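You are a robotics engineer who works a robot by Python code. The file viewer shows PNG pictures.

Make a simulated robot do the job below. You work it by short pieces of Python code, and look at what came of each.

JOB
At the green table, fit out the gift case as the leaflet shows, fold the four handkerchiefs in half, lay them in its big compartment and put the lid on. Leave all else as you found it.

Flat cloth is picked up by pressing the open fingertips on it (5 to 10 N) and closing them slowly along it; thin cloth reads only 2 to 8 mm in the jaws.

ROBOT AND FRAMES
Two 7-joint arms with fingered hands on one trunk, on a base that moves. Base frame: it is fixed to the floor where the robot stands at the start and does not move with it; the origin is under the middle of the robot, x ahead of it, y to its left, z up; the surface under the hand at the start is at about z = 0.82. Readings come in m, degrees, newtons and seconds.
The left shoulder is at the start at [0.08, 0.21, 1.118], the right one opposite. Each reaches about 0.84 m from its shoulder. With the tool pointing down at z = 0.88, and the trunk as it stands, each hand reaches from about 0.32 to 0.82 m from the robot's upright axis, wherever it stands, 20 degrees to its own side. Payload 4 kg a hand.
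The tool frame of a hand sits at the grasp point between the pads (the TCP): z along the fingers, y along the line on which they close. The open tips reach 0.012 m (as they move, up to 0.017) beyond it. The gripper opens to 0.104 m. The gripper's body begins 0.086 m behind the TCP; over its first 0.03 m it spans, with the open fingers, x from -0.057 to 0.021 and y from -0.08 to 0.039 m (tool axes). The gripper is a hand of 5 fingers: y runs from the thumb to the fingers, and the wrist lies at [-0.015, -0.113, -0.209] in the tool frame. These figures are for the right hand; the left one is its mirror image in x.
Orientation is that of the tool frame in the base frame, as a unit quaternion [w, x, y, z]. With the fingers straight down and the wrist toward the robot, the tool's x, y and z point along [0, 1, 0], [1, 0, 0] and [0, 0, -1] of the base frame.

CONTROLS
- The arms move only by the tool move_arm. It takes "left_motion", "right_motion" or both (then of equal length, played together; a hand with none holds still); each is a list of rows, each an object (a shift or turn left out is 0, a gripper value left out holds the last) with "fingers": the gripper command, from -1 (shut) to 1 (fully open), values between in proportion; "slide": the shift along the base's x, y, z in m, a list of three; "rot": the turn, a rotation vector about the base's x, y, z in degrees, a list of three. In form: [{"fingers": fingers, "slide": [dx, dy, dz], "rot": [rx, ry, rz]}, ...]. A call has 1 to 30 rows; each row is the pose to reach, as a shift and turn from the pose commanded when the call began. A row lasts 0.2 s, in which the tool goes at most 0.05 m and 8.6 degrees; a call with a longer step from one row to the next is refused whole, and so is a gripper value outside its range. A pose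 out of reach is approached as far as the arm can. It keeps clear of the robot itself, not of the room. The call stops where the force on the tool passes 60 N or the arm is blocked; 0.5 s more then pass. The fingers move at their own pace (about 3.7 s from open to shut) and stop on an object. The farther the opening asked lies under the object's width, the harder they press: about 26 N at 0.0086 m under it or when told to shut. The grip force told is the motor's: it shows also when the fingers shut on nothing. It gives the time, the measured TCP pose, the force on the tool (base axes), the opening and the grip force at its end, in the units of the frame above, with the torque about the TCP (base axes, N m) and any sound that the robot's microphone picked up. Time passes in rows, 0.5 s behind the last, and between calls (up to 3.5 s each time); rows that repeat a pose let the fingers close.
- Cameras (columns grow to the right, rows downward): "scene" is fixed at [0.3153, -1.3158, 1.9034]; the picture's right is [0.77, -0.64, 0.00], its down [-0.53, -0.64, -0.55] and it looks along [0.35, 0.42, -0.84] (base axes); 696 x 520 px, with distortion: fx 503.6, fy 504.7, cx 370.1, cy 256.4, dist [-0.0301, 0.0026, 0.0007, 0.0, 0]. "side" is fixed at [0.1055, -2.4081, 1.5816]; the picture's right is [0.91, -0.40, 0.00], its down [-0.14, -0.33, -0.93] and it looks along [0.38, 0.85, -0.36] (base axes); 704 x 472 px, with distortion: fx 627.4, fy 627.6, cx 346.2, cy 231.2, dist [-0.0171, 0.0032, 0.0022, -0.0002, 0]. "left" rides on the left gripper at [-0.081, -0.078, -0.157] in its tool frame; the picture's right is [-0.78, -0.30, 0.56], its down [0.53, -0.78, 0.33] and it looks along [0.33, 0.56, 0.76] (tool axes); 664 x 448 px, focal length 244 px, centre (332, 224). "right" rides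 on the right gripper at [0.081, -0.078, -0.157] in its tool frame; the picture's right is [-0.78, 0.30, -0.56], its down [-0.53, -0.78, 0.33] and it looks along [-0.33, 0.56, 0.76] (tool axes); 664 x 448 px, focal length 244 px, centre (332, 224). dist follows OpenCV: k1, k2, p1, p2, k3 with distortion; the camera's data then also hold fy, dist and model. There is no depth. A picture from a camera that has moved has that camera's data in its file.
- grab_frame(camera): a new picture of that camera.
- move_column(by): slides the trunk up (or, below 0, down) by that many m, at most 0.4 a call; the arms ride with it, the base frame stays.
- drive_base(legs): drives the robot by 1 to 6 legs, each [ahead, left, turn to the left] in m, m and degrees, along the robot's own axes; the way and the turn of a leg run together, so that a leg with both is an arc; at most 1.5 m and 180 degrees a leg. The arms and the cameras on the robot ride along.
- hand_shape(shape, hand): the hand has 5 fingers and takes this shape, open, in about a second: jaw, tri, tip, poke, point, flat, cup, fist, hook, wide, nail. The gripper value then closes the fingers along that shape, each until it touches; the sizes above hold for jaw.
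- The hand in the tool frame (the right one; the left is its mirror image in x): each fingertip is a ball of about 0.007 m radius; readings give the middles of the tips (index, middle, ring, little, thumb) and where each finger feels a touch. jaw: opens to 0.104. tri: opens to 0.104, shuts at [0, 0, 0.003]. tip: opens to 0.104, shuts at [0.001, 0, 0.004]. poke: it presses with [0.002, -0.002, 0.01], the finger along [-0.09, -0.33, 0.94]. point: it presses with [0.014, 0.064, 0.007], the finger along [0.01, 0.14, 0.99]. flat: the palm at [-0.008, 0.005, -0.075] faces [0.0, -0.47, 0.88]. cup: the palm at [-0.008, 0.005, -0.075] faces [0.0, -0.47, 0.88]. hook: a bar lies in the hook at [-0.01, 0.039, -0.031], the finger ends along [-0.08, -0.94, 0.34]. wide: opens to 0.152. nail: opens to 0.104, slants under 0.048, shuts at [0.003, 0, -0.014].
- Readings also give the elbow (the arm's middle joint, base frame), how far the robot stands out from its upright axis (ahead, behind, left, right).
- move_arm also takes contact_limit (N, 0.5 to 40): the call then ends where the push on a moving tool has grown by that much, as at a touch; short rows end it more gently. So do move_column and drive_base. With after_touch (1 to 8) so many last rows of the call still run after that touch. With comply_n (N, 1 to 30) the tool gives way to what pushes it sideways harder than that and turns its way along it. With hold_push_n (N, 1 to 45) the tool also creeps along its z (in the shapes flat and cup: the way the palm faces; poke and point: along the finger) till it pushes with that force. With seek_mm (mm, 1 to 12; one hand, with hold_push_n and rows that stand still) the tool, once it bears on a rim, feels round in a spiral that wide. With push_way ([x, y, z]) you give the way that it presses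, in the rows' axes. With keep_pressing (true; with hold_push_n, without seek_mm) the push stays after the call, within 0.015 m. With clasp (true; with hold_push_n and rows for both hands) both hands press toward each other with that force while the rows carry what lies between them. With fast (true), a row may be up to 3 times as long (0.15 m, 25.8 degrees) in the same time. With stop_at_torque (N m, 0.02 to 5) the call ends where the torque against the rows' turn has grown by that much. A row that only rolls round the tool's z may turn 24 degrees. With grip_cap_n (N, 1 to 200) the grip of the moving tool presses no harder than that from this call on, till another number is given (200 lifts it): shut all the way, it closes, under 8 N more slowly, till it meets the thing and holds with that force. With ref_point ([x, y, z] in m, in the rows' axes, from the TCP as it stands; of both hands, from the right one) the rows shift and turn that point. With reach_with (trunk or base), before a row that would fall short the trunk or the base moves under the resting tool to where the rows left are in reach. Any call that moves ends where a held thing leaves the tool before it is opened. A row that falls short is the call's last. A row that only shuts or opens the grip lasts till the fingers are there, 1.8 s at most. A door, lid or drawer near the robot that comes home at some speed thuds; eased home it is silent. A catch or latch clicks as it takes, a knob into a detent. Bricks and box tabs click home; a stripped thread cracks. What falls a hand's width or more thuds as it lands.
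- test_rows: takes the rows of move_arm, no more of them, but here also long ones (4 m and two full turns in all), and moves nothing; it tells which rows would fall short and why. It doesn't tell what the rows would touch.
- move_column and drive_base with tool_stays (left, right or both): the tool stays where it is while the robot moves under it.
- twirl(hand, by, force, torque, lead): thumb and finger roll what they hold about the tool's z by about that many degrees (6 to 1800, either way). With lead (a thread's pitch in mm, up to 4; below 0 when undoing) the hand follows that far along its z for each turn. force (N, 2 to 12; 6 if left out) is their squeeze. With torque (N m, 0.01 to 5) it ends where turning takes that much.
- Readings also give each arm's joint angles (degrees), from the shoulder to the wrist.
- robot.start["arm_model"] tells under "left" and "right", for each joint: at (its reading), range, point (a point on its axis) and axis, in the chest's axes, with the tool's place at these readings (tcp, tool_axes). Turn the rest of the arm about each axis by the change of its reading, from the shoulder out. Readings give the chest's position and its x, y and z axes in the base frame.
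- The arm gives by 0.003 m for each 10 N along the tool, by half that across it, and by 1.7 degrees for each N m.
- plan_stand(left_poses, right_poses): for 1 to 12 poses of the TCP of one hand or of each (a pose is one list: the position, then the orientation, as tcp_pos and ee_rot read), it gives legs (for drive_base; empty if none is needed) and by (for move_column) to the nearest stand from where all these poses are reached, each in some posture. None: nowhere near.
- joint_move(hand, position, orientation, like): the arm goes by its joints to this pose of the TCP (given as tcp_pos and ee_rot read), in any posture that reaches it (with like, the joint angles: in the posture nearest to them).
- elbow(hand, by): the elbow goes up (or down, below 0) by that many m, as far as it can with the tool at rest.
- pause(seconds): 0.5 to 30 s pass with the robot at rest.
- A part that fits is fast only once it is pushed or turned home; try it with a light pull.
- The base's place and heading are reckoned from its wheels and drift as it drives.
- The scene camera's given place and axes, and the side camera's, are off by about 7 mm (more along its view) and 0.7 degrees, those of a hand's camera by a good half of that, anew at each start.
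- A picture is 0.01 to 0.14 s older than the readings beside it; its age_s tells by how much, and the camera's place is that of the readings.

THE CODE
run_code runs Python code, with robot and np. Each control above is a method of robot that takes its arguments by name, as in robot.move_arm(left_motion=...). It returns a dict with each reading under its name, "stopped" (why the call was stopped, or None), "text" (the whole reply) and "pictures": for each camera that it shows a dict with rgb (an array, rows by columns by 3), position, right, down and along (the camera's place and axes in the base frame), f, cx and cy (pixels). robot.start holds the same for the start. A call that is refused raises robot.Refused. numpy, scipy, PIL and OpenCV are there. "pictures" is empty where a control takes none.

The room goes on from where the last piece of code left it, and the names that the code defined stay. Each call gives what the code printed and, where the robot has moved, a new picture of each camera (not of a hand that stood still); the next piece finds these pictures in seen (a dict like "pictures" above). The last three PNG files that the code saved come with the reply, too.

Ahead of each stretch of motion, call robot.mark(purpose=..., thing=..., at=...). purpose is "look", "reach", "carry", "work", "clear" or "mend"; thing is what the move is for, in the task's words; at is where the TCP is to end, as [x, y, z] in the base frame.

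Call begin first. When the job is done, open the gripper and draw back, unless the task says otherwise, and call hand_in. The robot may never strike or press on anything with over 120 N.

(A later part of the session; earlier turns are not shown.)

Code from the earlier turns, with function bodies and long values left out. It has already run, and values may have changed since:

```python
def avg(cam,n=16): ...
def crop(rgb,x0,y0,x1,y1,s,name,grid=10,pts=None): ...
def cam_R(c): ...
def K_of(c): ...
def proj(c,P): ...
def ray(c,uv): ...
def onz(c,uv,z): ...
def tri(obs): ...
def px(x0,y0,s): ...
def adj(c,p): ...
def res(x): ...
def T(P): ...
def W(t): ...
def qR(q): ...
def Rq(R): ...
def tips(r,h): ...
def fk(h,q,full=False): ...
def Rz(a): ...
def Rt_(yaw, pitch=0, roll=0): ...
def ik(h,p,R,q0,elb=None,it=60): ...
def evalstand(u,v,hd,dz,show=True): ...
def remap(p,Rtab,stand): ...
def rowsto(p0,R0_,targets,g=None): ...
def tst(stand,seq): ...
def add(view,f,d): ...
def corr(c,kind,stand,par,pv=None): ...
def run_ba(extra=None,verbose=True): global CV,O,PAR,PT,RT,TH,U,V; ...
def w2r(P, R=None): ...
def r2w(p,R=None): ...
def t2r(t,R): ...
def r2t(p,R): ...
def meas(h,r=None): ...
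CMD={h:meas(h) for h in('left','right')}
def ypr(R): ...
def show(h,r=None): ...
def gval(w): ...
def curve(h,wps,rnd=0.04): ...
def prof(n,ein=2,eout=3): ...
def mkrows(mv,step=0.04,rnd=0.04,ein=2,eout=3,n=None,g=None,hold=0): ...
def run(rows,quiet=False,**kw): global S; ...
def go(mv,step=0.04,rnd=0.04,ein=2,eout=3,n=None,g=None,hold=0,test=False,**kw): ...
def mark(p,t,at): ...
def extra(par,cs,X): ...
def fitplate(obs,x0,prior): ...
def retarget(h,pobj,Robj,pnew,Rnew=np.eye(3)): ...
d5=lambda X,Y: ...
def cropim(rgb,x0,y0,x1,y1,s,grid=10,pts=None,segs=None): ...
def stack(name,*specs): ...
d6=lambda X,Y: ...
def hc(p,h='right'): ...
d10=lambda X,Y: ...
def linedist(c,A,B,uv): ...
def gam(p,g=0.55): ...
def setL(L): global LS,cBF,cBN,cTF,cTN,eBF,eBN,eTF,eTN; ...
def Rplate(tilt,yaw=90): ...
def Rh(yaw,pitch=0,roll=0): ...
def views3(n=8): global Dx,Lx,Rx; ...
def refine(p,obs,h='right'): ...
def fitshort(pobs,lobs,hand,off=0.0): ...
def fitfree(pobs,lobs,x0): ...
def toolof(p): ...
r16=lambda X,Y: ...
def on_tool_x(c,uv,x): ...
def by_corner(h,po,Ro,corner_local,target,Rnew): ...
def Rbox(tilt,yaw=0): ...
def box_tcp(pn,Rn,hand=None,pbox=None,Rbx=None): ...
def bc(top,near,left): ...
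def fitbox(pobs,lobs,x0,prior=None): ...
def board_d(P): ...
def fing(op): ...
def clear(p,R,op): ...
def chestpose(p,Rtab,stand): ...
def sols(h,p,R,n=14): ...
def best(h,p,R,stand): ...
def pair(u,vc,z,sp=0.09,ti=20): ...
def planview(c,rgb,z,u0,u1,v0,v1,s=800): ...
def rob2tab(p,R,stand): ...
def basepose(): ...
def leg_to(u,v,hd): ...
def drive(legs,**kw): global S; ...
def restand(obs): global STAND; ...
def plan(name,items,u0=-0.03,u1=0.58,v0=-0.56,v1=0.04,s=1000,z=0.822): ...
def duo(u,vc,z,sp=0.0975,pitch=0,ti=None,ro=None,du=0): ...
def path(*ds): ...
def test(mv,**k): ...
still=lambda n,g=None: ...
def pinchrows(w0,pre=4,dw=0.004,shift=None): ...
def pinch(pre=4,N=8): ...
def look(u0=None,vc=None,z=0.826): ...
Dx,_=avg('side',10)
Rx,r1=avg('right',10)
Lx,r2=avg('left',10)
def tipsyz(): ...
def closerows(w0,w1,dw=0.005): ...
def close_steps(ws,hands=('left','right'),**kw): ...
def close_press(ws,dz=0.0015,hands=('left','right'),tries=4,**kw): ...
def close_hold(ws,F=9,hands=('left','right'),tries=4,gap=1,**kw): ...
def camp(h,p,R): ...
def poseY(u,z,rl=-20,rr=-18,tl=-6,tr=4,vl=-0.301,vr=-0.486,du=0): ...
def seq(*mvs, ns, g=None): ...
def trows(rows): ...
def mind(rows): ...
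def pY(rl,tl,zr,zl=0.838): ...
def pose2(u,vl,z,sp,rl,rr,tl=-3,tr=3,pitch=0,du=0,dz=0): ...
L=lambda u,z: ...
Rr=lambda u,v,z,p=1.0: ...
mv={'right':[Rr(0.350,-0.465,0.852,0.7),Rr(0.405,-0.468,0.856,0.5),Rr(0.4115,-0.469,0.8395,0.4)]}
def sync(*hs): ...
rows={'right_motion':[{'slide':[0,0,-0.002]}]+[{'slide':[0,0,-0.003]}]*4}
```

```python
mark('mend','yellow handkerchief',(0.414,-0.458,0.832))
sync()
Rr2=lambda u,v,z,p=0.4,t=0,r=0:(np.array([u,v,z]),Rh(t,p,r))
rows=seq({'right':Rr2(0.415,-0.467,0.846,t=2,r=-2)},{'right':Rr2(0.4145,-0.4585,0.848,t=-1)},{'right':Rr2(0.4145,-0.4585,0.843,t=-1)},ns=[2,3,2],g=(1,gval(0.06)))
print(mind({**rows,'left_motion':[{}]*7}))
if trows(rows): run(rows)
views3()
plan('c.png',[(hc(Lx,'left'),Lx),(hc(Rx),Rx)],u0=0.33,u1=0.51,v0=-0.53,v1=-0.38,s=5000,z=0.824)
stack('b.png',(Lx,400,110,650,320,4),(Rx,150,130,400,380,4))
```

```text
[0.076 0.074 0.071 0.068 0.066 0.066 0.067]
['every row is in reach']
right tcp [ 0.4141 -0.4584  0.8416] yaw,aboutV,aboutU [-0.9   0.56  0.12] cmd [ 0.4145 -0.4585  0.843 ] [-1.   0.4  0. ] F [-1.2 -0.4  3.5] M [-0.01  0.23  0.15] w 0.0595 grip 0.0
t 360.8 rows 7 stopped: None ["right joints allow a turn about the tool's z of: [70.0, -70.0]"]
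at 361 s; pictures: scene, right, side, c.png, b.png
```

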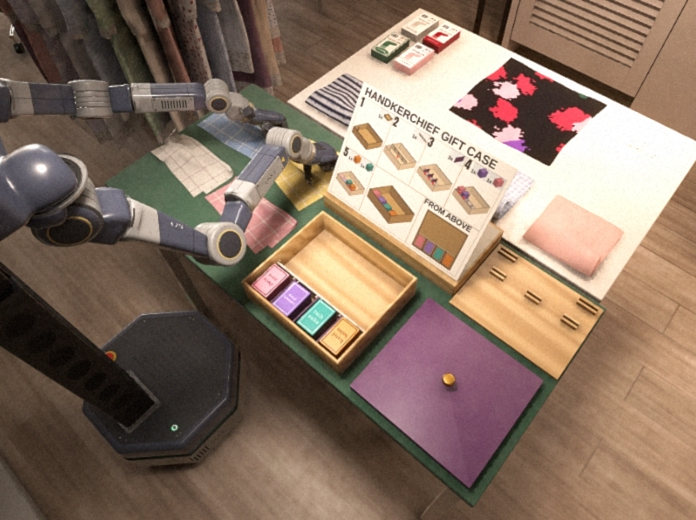

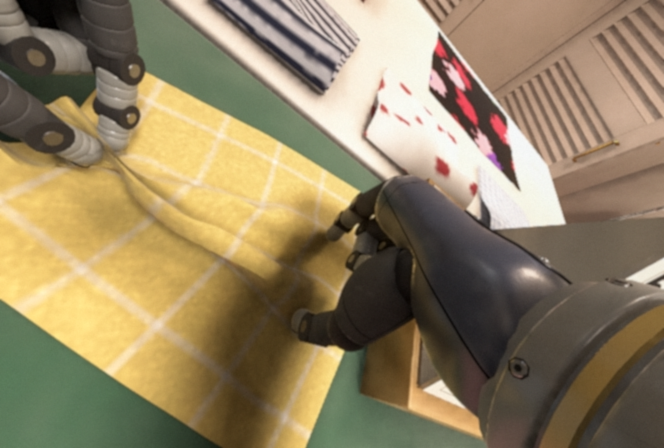

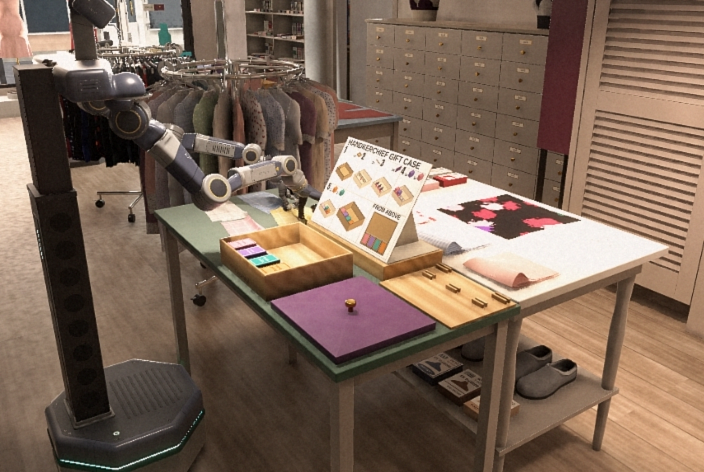

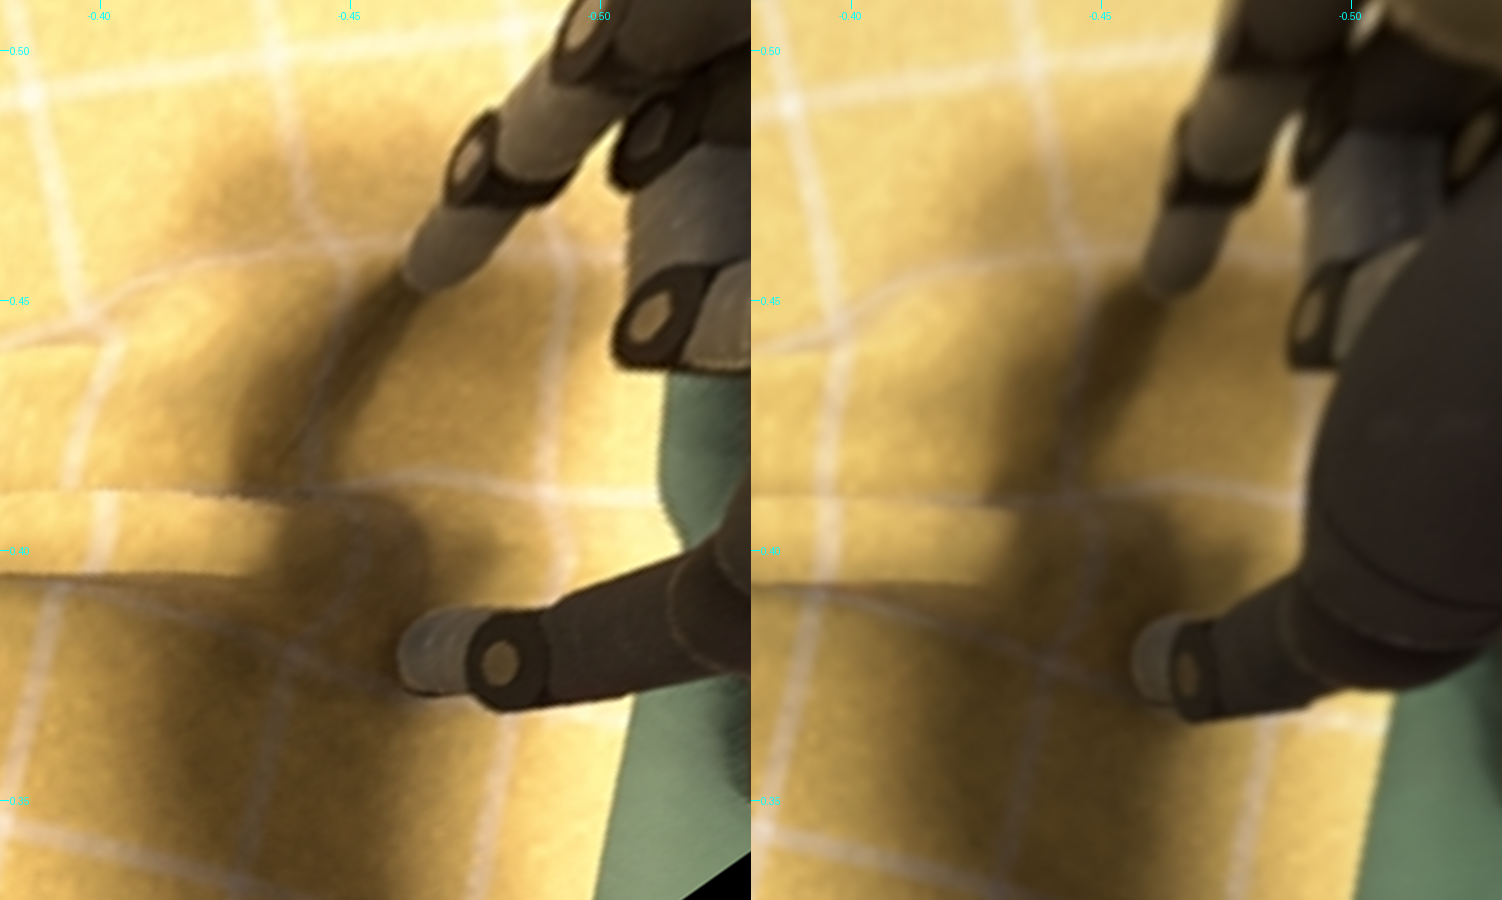

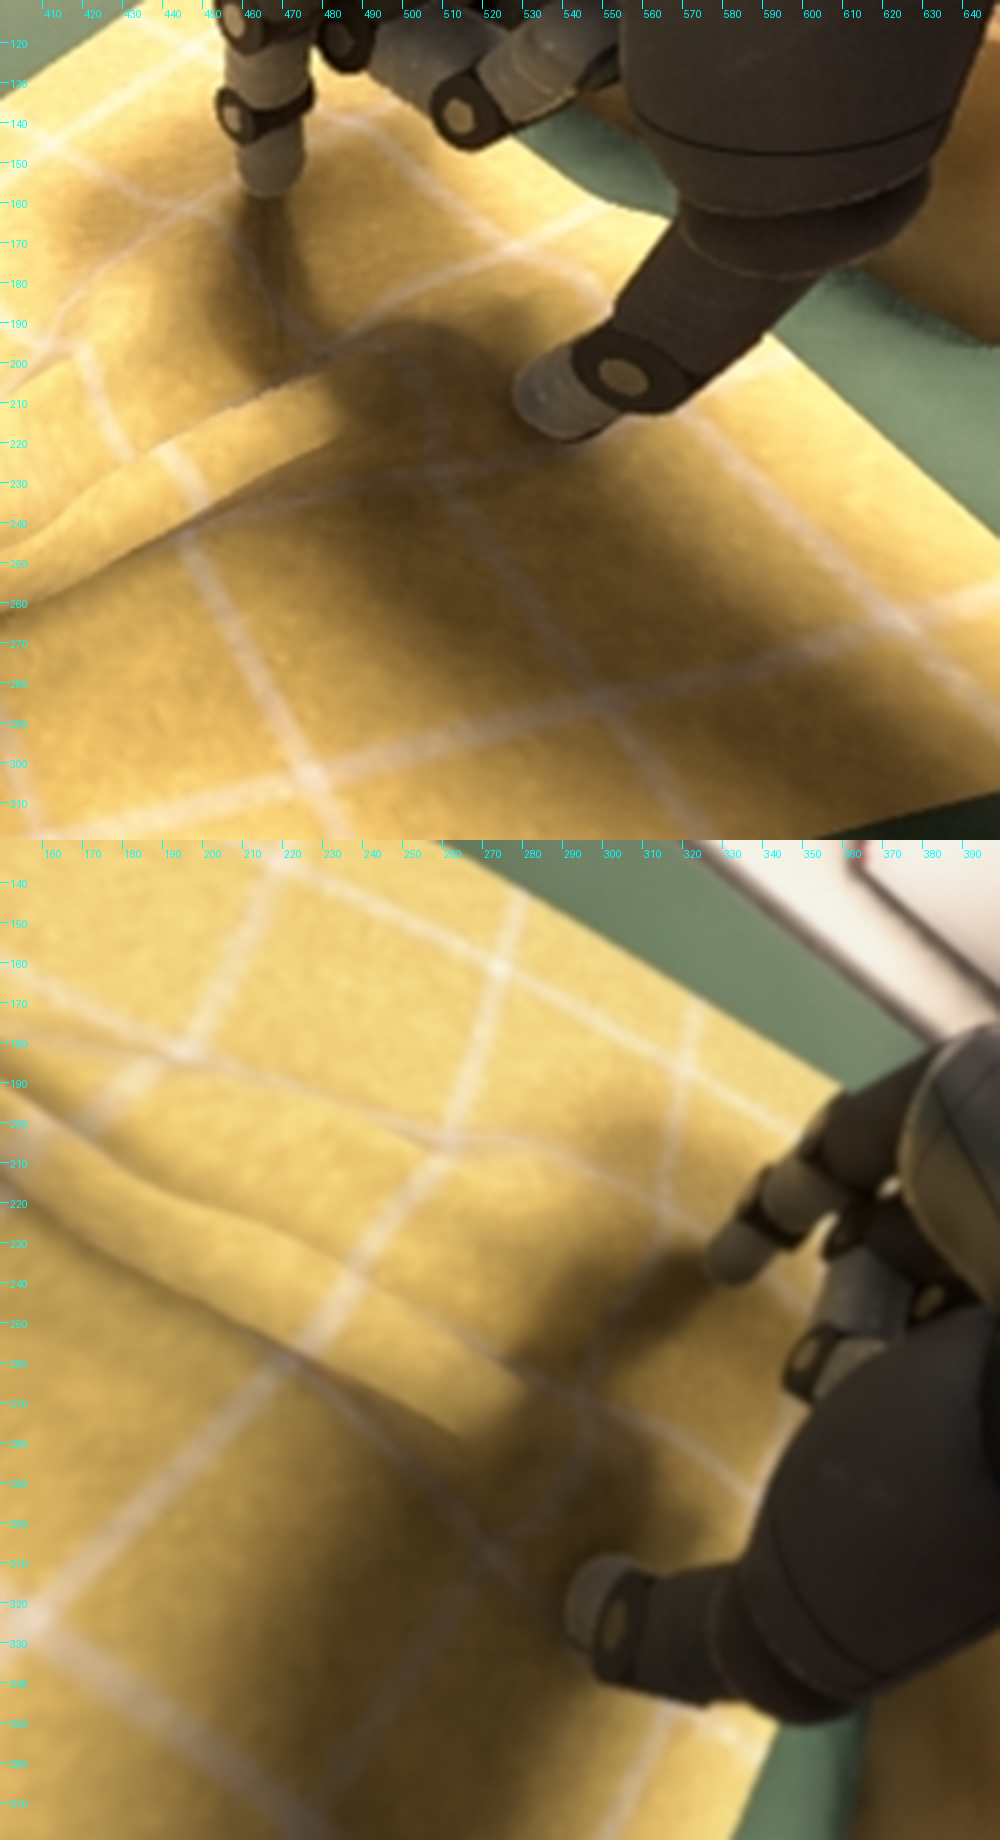

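```python
mark('work','yellow handkerchief',(0.415,-0.458,0.832))
rows=seq({'right':Rr2(0.4148,-0.4583,0.845,t=-1)},{'right':Rr2(0.4148,-0.4583,0.837,t=-1)},ns=[2,2],g=gval(0.036))
run(rows)
rows={'right_motion':[{'slide':[0,0,-0.002]}]+[{'slide':[0,0,-0.003]}]*4}
r=run(rows,hold_push_n=9); tipsyz()
views3()
plan('c.png',[(hc(Lx,'left'),Lx),(hc(Rx),Rx)],u0=0.33,u1=0.51,v0=-0.53,v1=-0.38,s=5000,z=0.824)
```

```text
right tcp [ 0.415  -0.4581  0.836 ] yaw,aboutV,aboutU [-0.81  0.56  0.12] cmd [ 0.4148 -0.4583  0.837 ] [-1.   0.4 -0. ] F [-2.8 -1.2  2. ] M [ 0.12 -0.13  0.09] w 0.0349 grip 0.1
t 362.1 rows 4 stopped: None ["right joints allow a turn about the tool's z of: [70.0, -60.0]"]
right tcp [ 0.4158 -0.458   0.8319] yaw,aboutV,aboutU [-0.81  0.4   0.11] cmd [ 0.4158 -0.458   0.8319] [-0.81  0.4   0.11] F [-0.3 -0.7  5.5] M [ 0.04 -0.18  0.1 ] w 0.0384 grip 8.1
t 363.6 rows 5 stopped: None ['right_touch: [[0.0032, 0.0273, 0.0113], -, -, -, -]', "right joints allow a turn about the tool's z of: [70.0, -60.0]"]
L [[-0.0028, 0.006, 0.0035], [0.0087, -0.0021, -0.0589], [0.0, -0.0086, 0.002]] R [[-0.0001, 0.025, 0.0031], [-0.0095, -0.0044, -0.0468], [0.0006, -0.0248, 0.002]]
at 364 s; pictures: scene, right, side, c.png
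```

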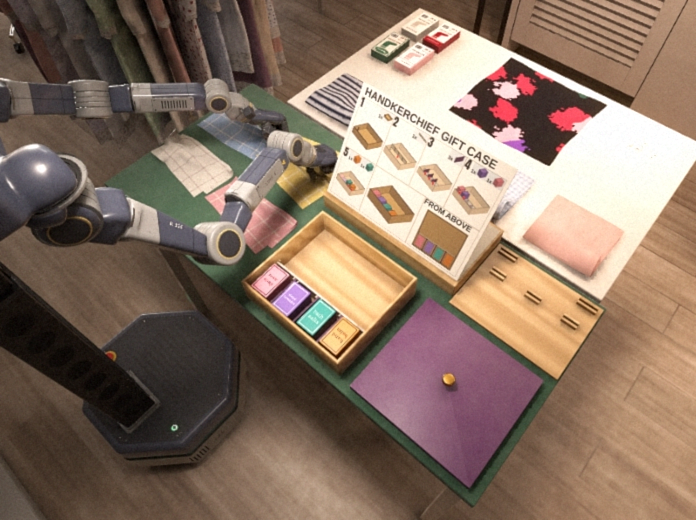

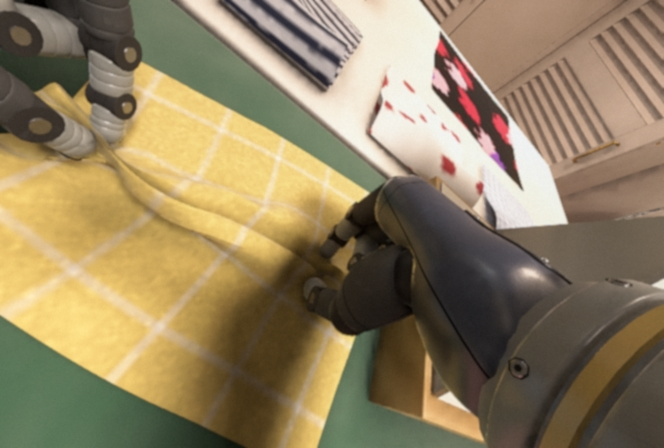

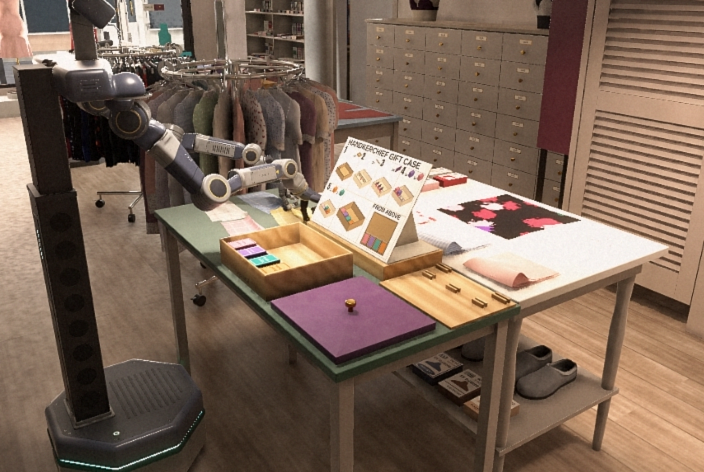

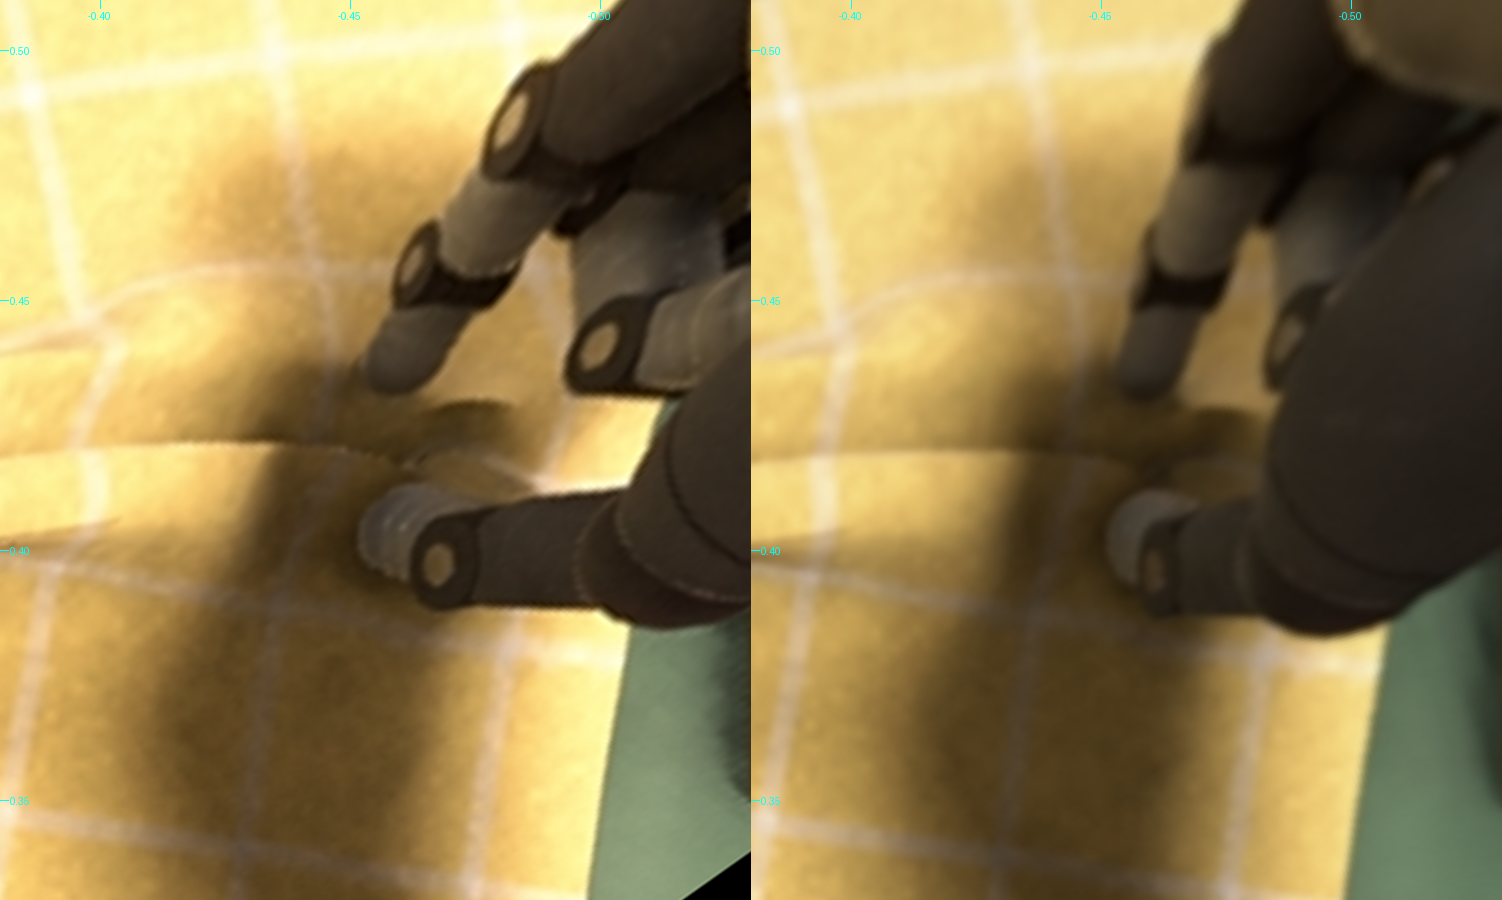

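```python
r=close_hold([0.016,0.008,0,0],F=9.5,hands=('right',),tries=2,grip_cap_n=10)
views3()
plan('c.png',[(hc(Lx,'left'),Lx),(hc(Rx),Rx)],u0=0.33,u1=0.51,v0=-0.53,v1=-0.38,s=5000,z=0.824)
stack('b.png',(Lx,400,110,650,320,4),(Rx,150,130,400,380,4))
```

```text
right tcp [ 0.415  -0.4575  0.8303] yaw,aboutV,aboutU [-0.65  0.24  0.1 ] cmd [ 0.415  -0.4575  0.8303] [-0.65  0.24  0.1 ] F [-2.5  1.5 10.5] M [-0.06  0.3  -0.01] w 0.0143 grip 10.3
t 365.3 rows 4 stopped: None ['right_touch: [-, -, -, -, [0.0039, -0.0102, 0.0097]]', "right joints allow a turn about the tool's z of: [70.0, -60.0]"]
L [[-0.0028, 0.006, 0.0035], [0.0087, -0.0021, -0.0589], [0.0, -0.0086, 0.002]] R [[0.0017, 0.0074, 0.0018], [-0.009, -0.0017, -0.0588], [0.0014, -0.0078, 0.0009]]
at 365 s; pictures: scene, right, side, c.png, b.png
```

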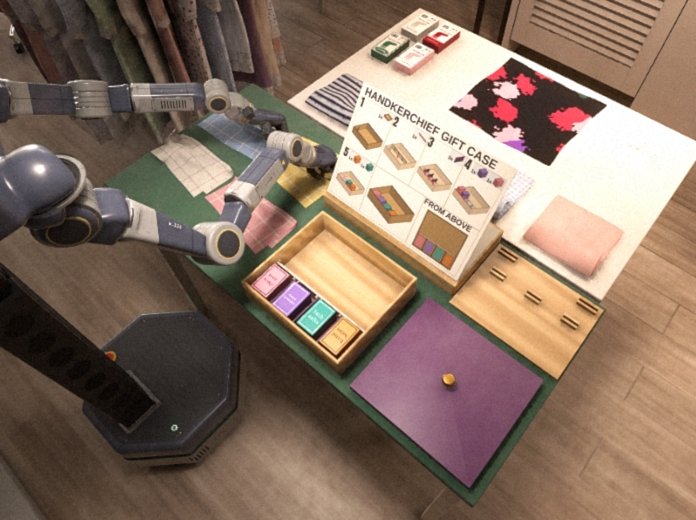

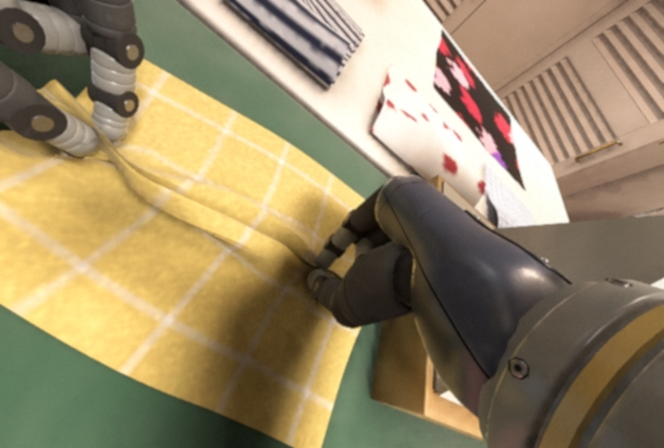

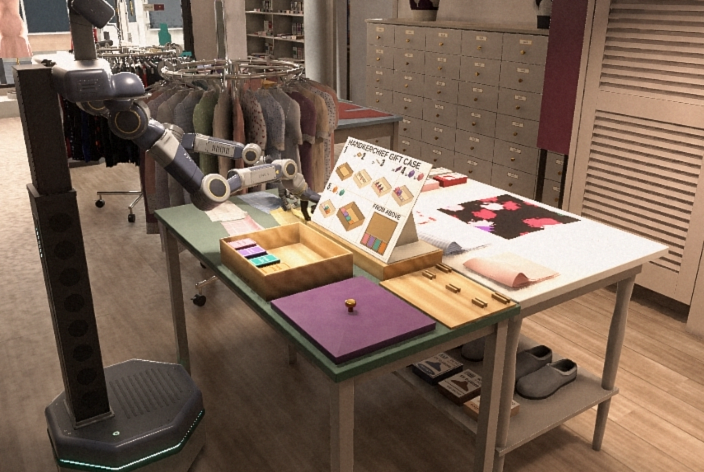

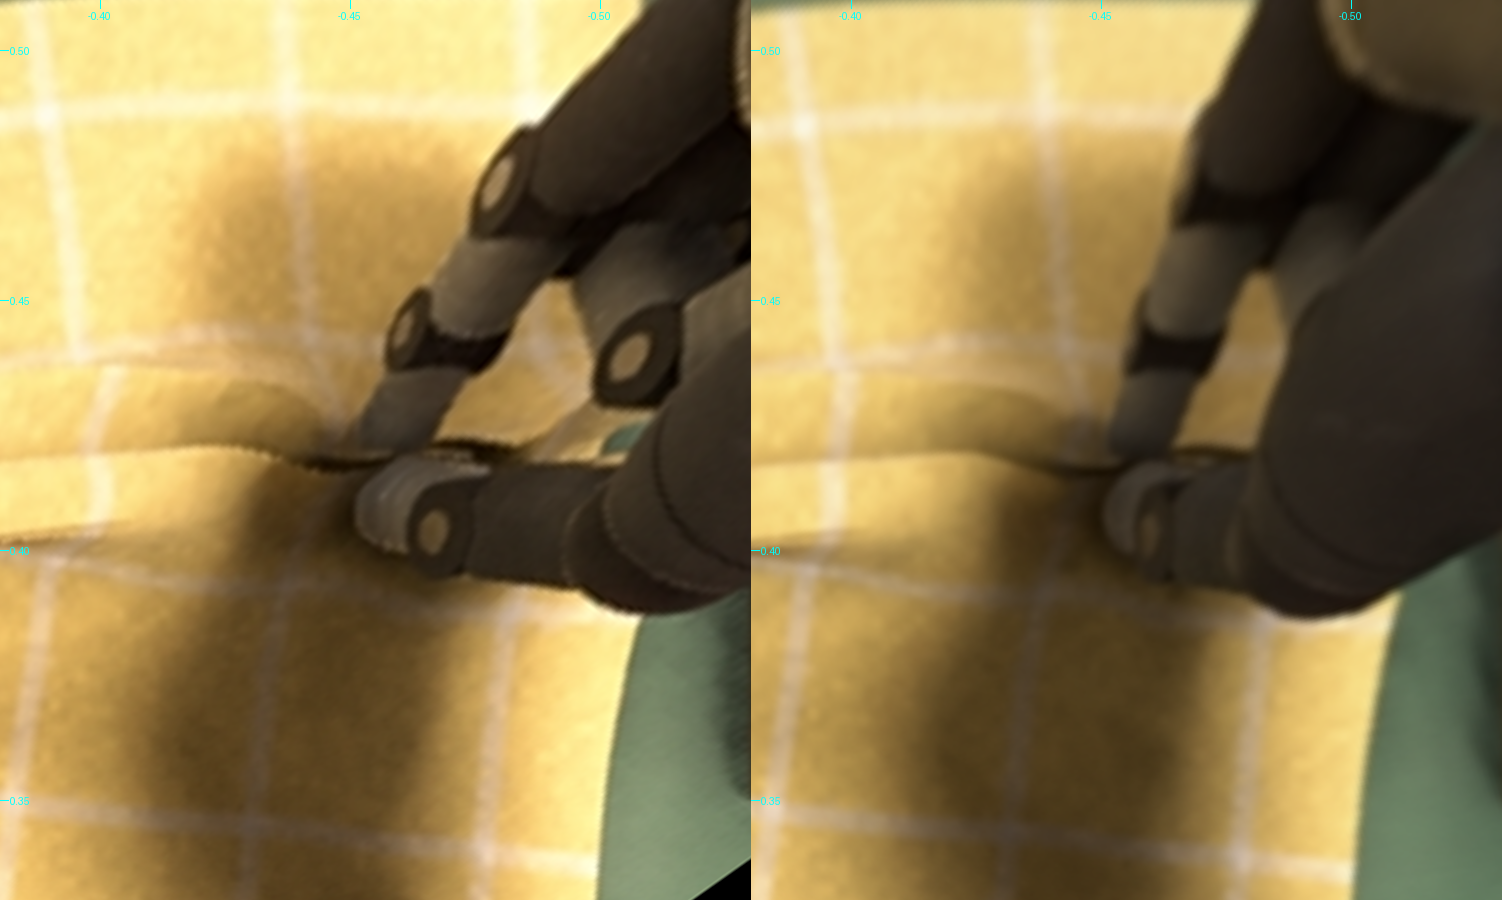

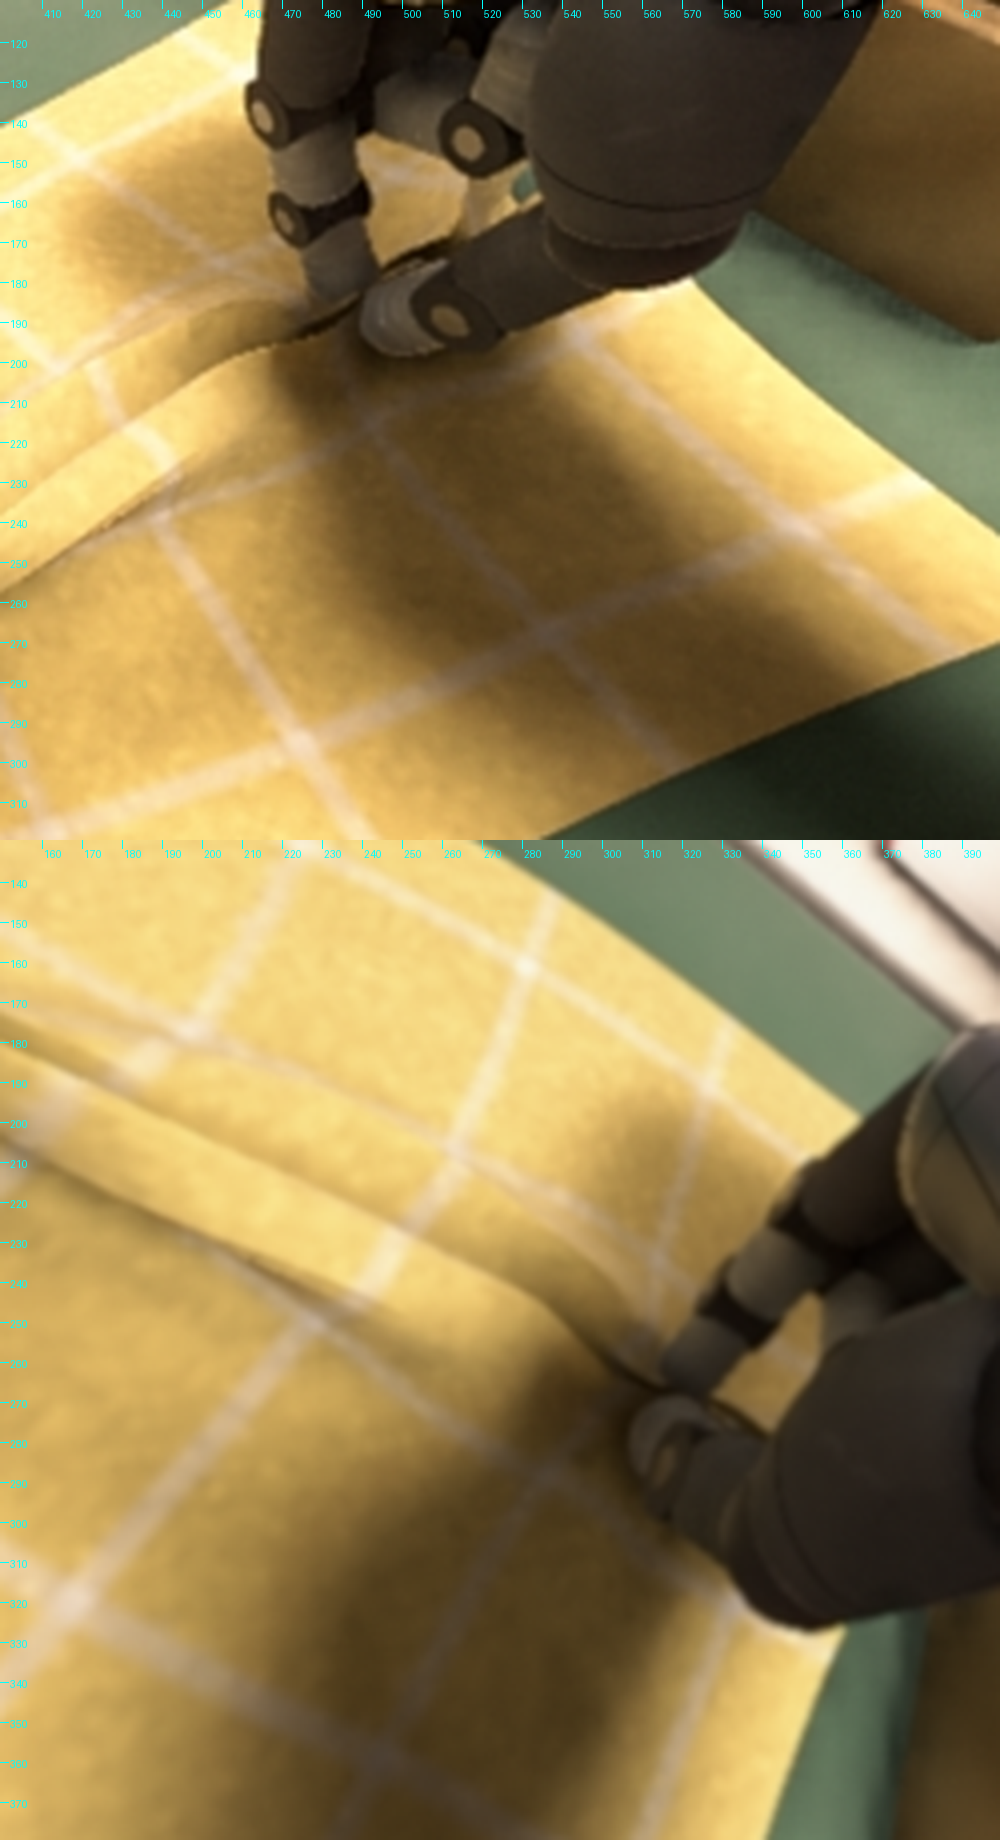

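```python
mark('work','yellow handkerchief',(0.33,-0.38,0.985))
sync()
rows=seq(pose2(0.4148,-0.3033,0.840,0.1545,-21,0,-8,-0.7,dz=0.003),pose2(0.414,-0.303,0.852,0.1545,-21,0,-8,0),pose2(0.412,-0.302,0.888,0.155,-21,0,-8,1),pose2(0.385,-0.301,0.955,0.156,-19,2,-7,3),pose2(0.340,-0.302,0.985,0.157,-14,7,-6,4),pose2(0.33,-0.303,0.99,0.157,-13,8,-6,4),ns=[2,2,3,4,3,2])
print(mind(rows))
if trows(rows): run(rows,grip_cap_n=10)
look()
```

```text
[0.07  0.069 0.068 0.068 0.068 0.069 0.07  0.07  0.07  0.07  0.071 0.07  0.07  0.069 0.069 0.069]
['every row is in reach']
left tcp [ 0.3308 -0.3032  0.99  ] yaw,aboutV,aboutU [ -5.85   0.22 -13.32] cmd [ 0.33  -0.303  0.99 ] [ -6.   0. -13.] F [ 1.1 -1.   1.5] M [0.17 0.28 0.25] w 0.0024 grip 9.9
right tcp [ 0.3301 -0.4608  0.9854] yaw,aboutV,aboutU [3.48 0.51 7.97] cmd [ 0.33 -0.46  0.99] [4. 0. 8.] F [-0.5 -0.2  1.5] M [0.27 0.22 0.08] w 0.0115 grip 9.8
t 369.1 rows 16 stopped: None ["left joints allow a turn about the tool's z of: [110.0, -100.0]", "right joints allow a turn about the tool's z of: [70.0, -130.0]"]
at 374 s; pictures: scene, right, left, side, a.png
```

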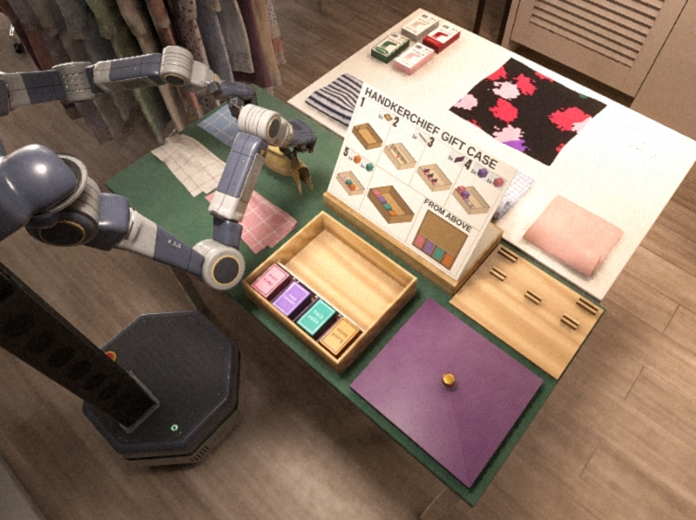

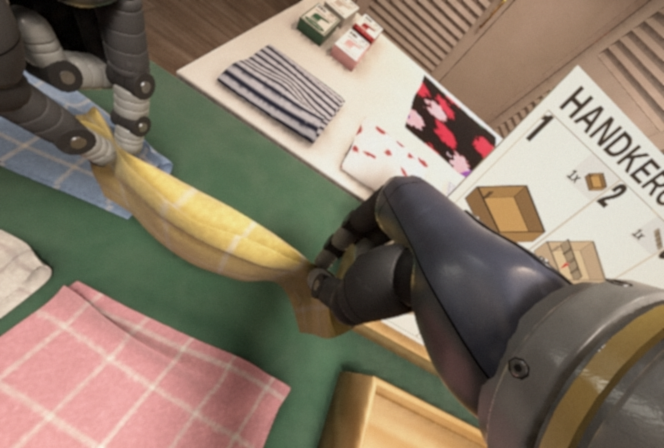

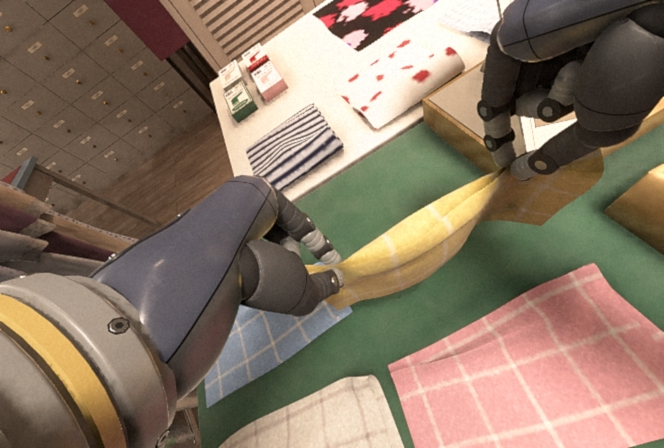

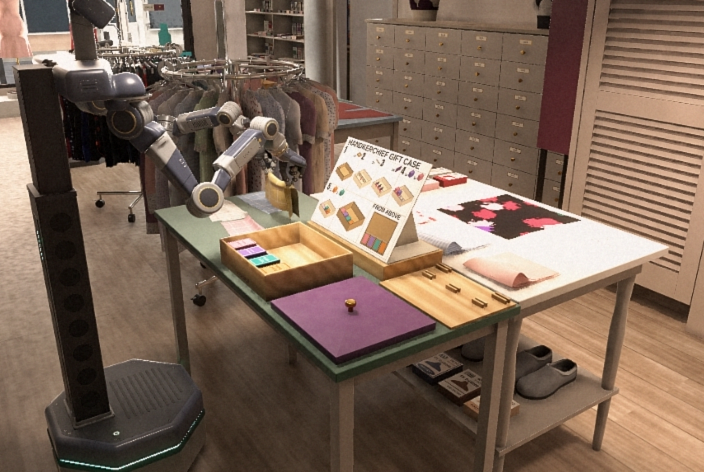

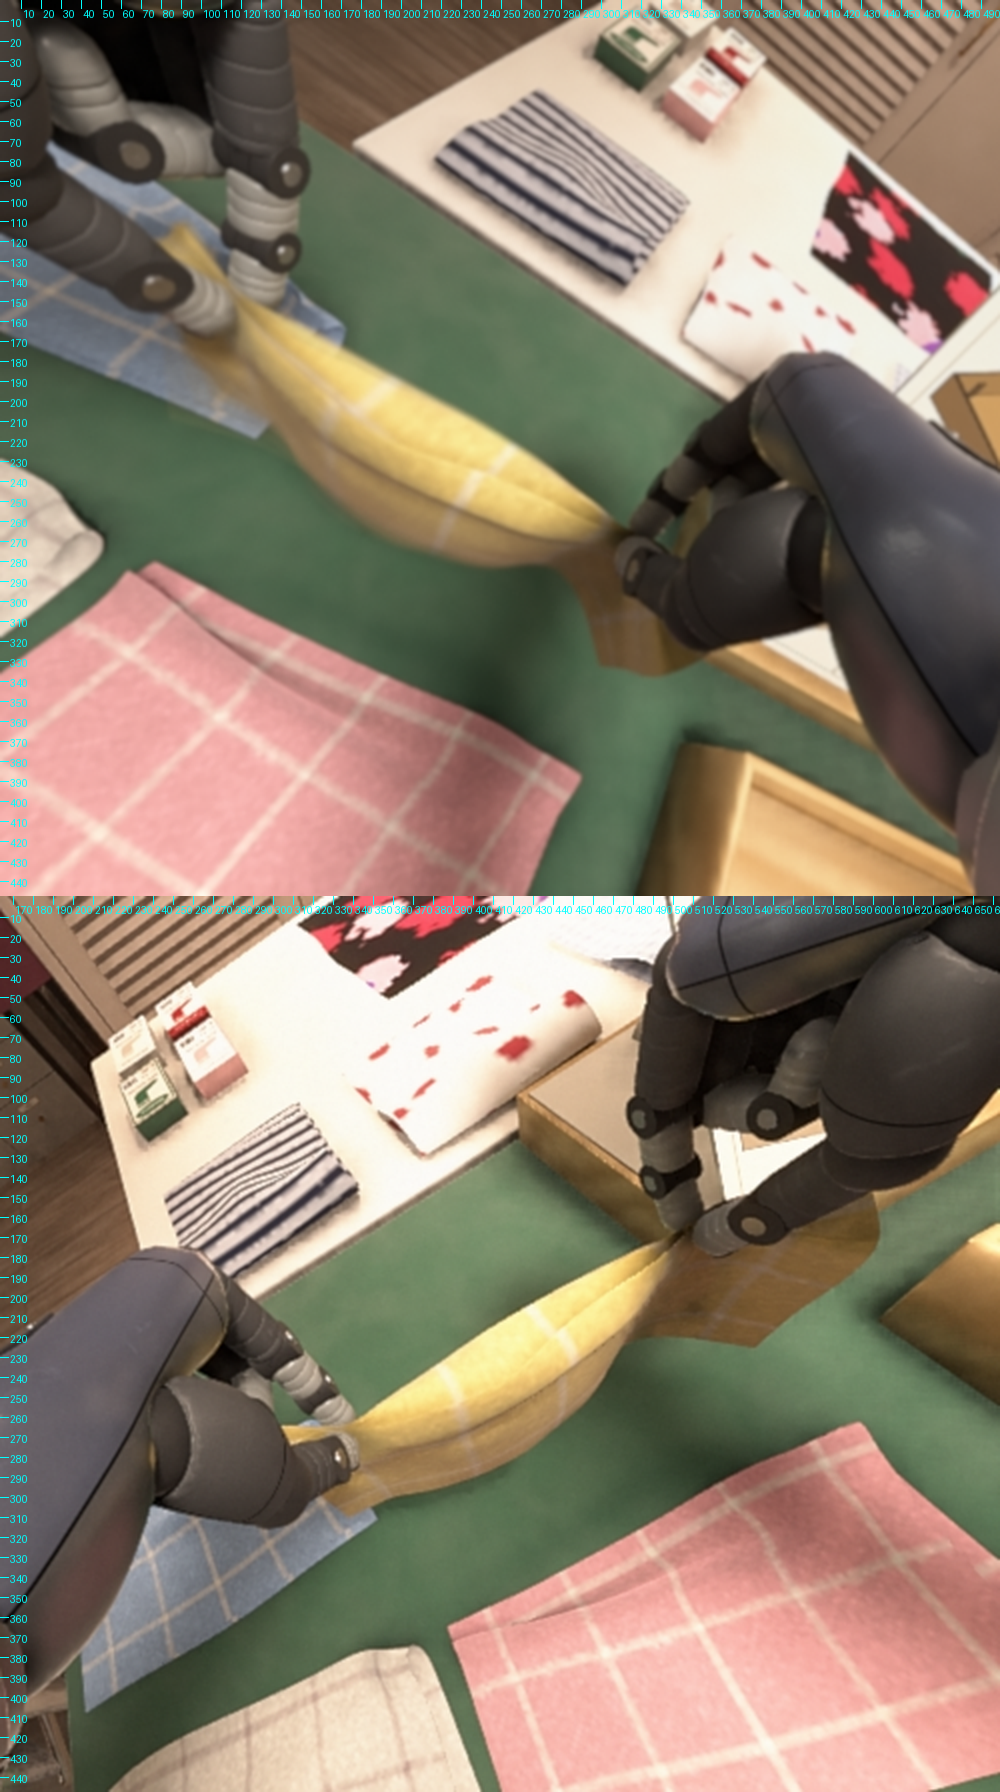

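```python
Sx,_=avg('scene',6)
stack('b.png',(Dx,240,130,330,235,9),(Sx,240,110,330,205,9))
stack('a.png',(Rx,60,90,200,240,6),(Lx,280,240,400,330,7))
```

```text
at 374 s; pictures: b.png, a.png
```

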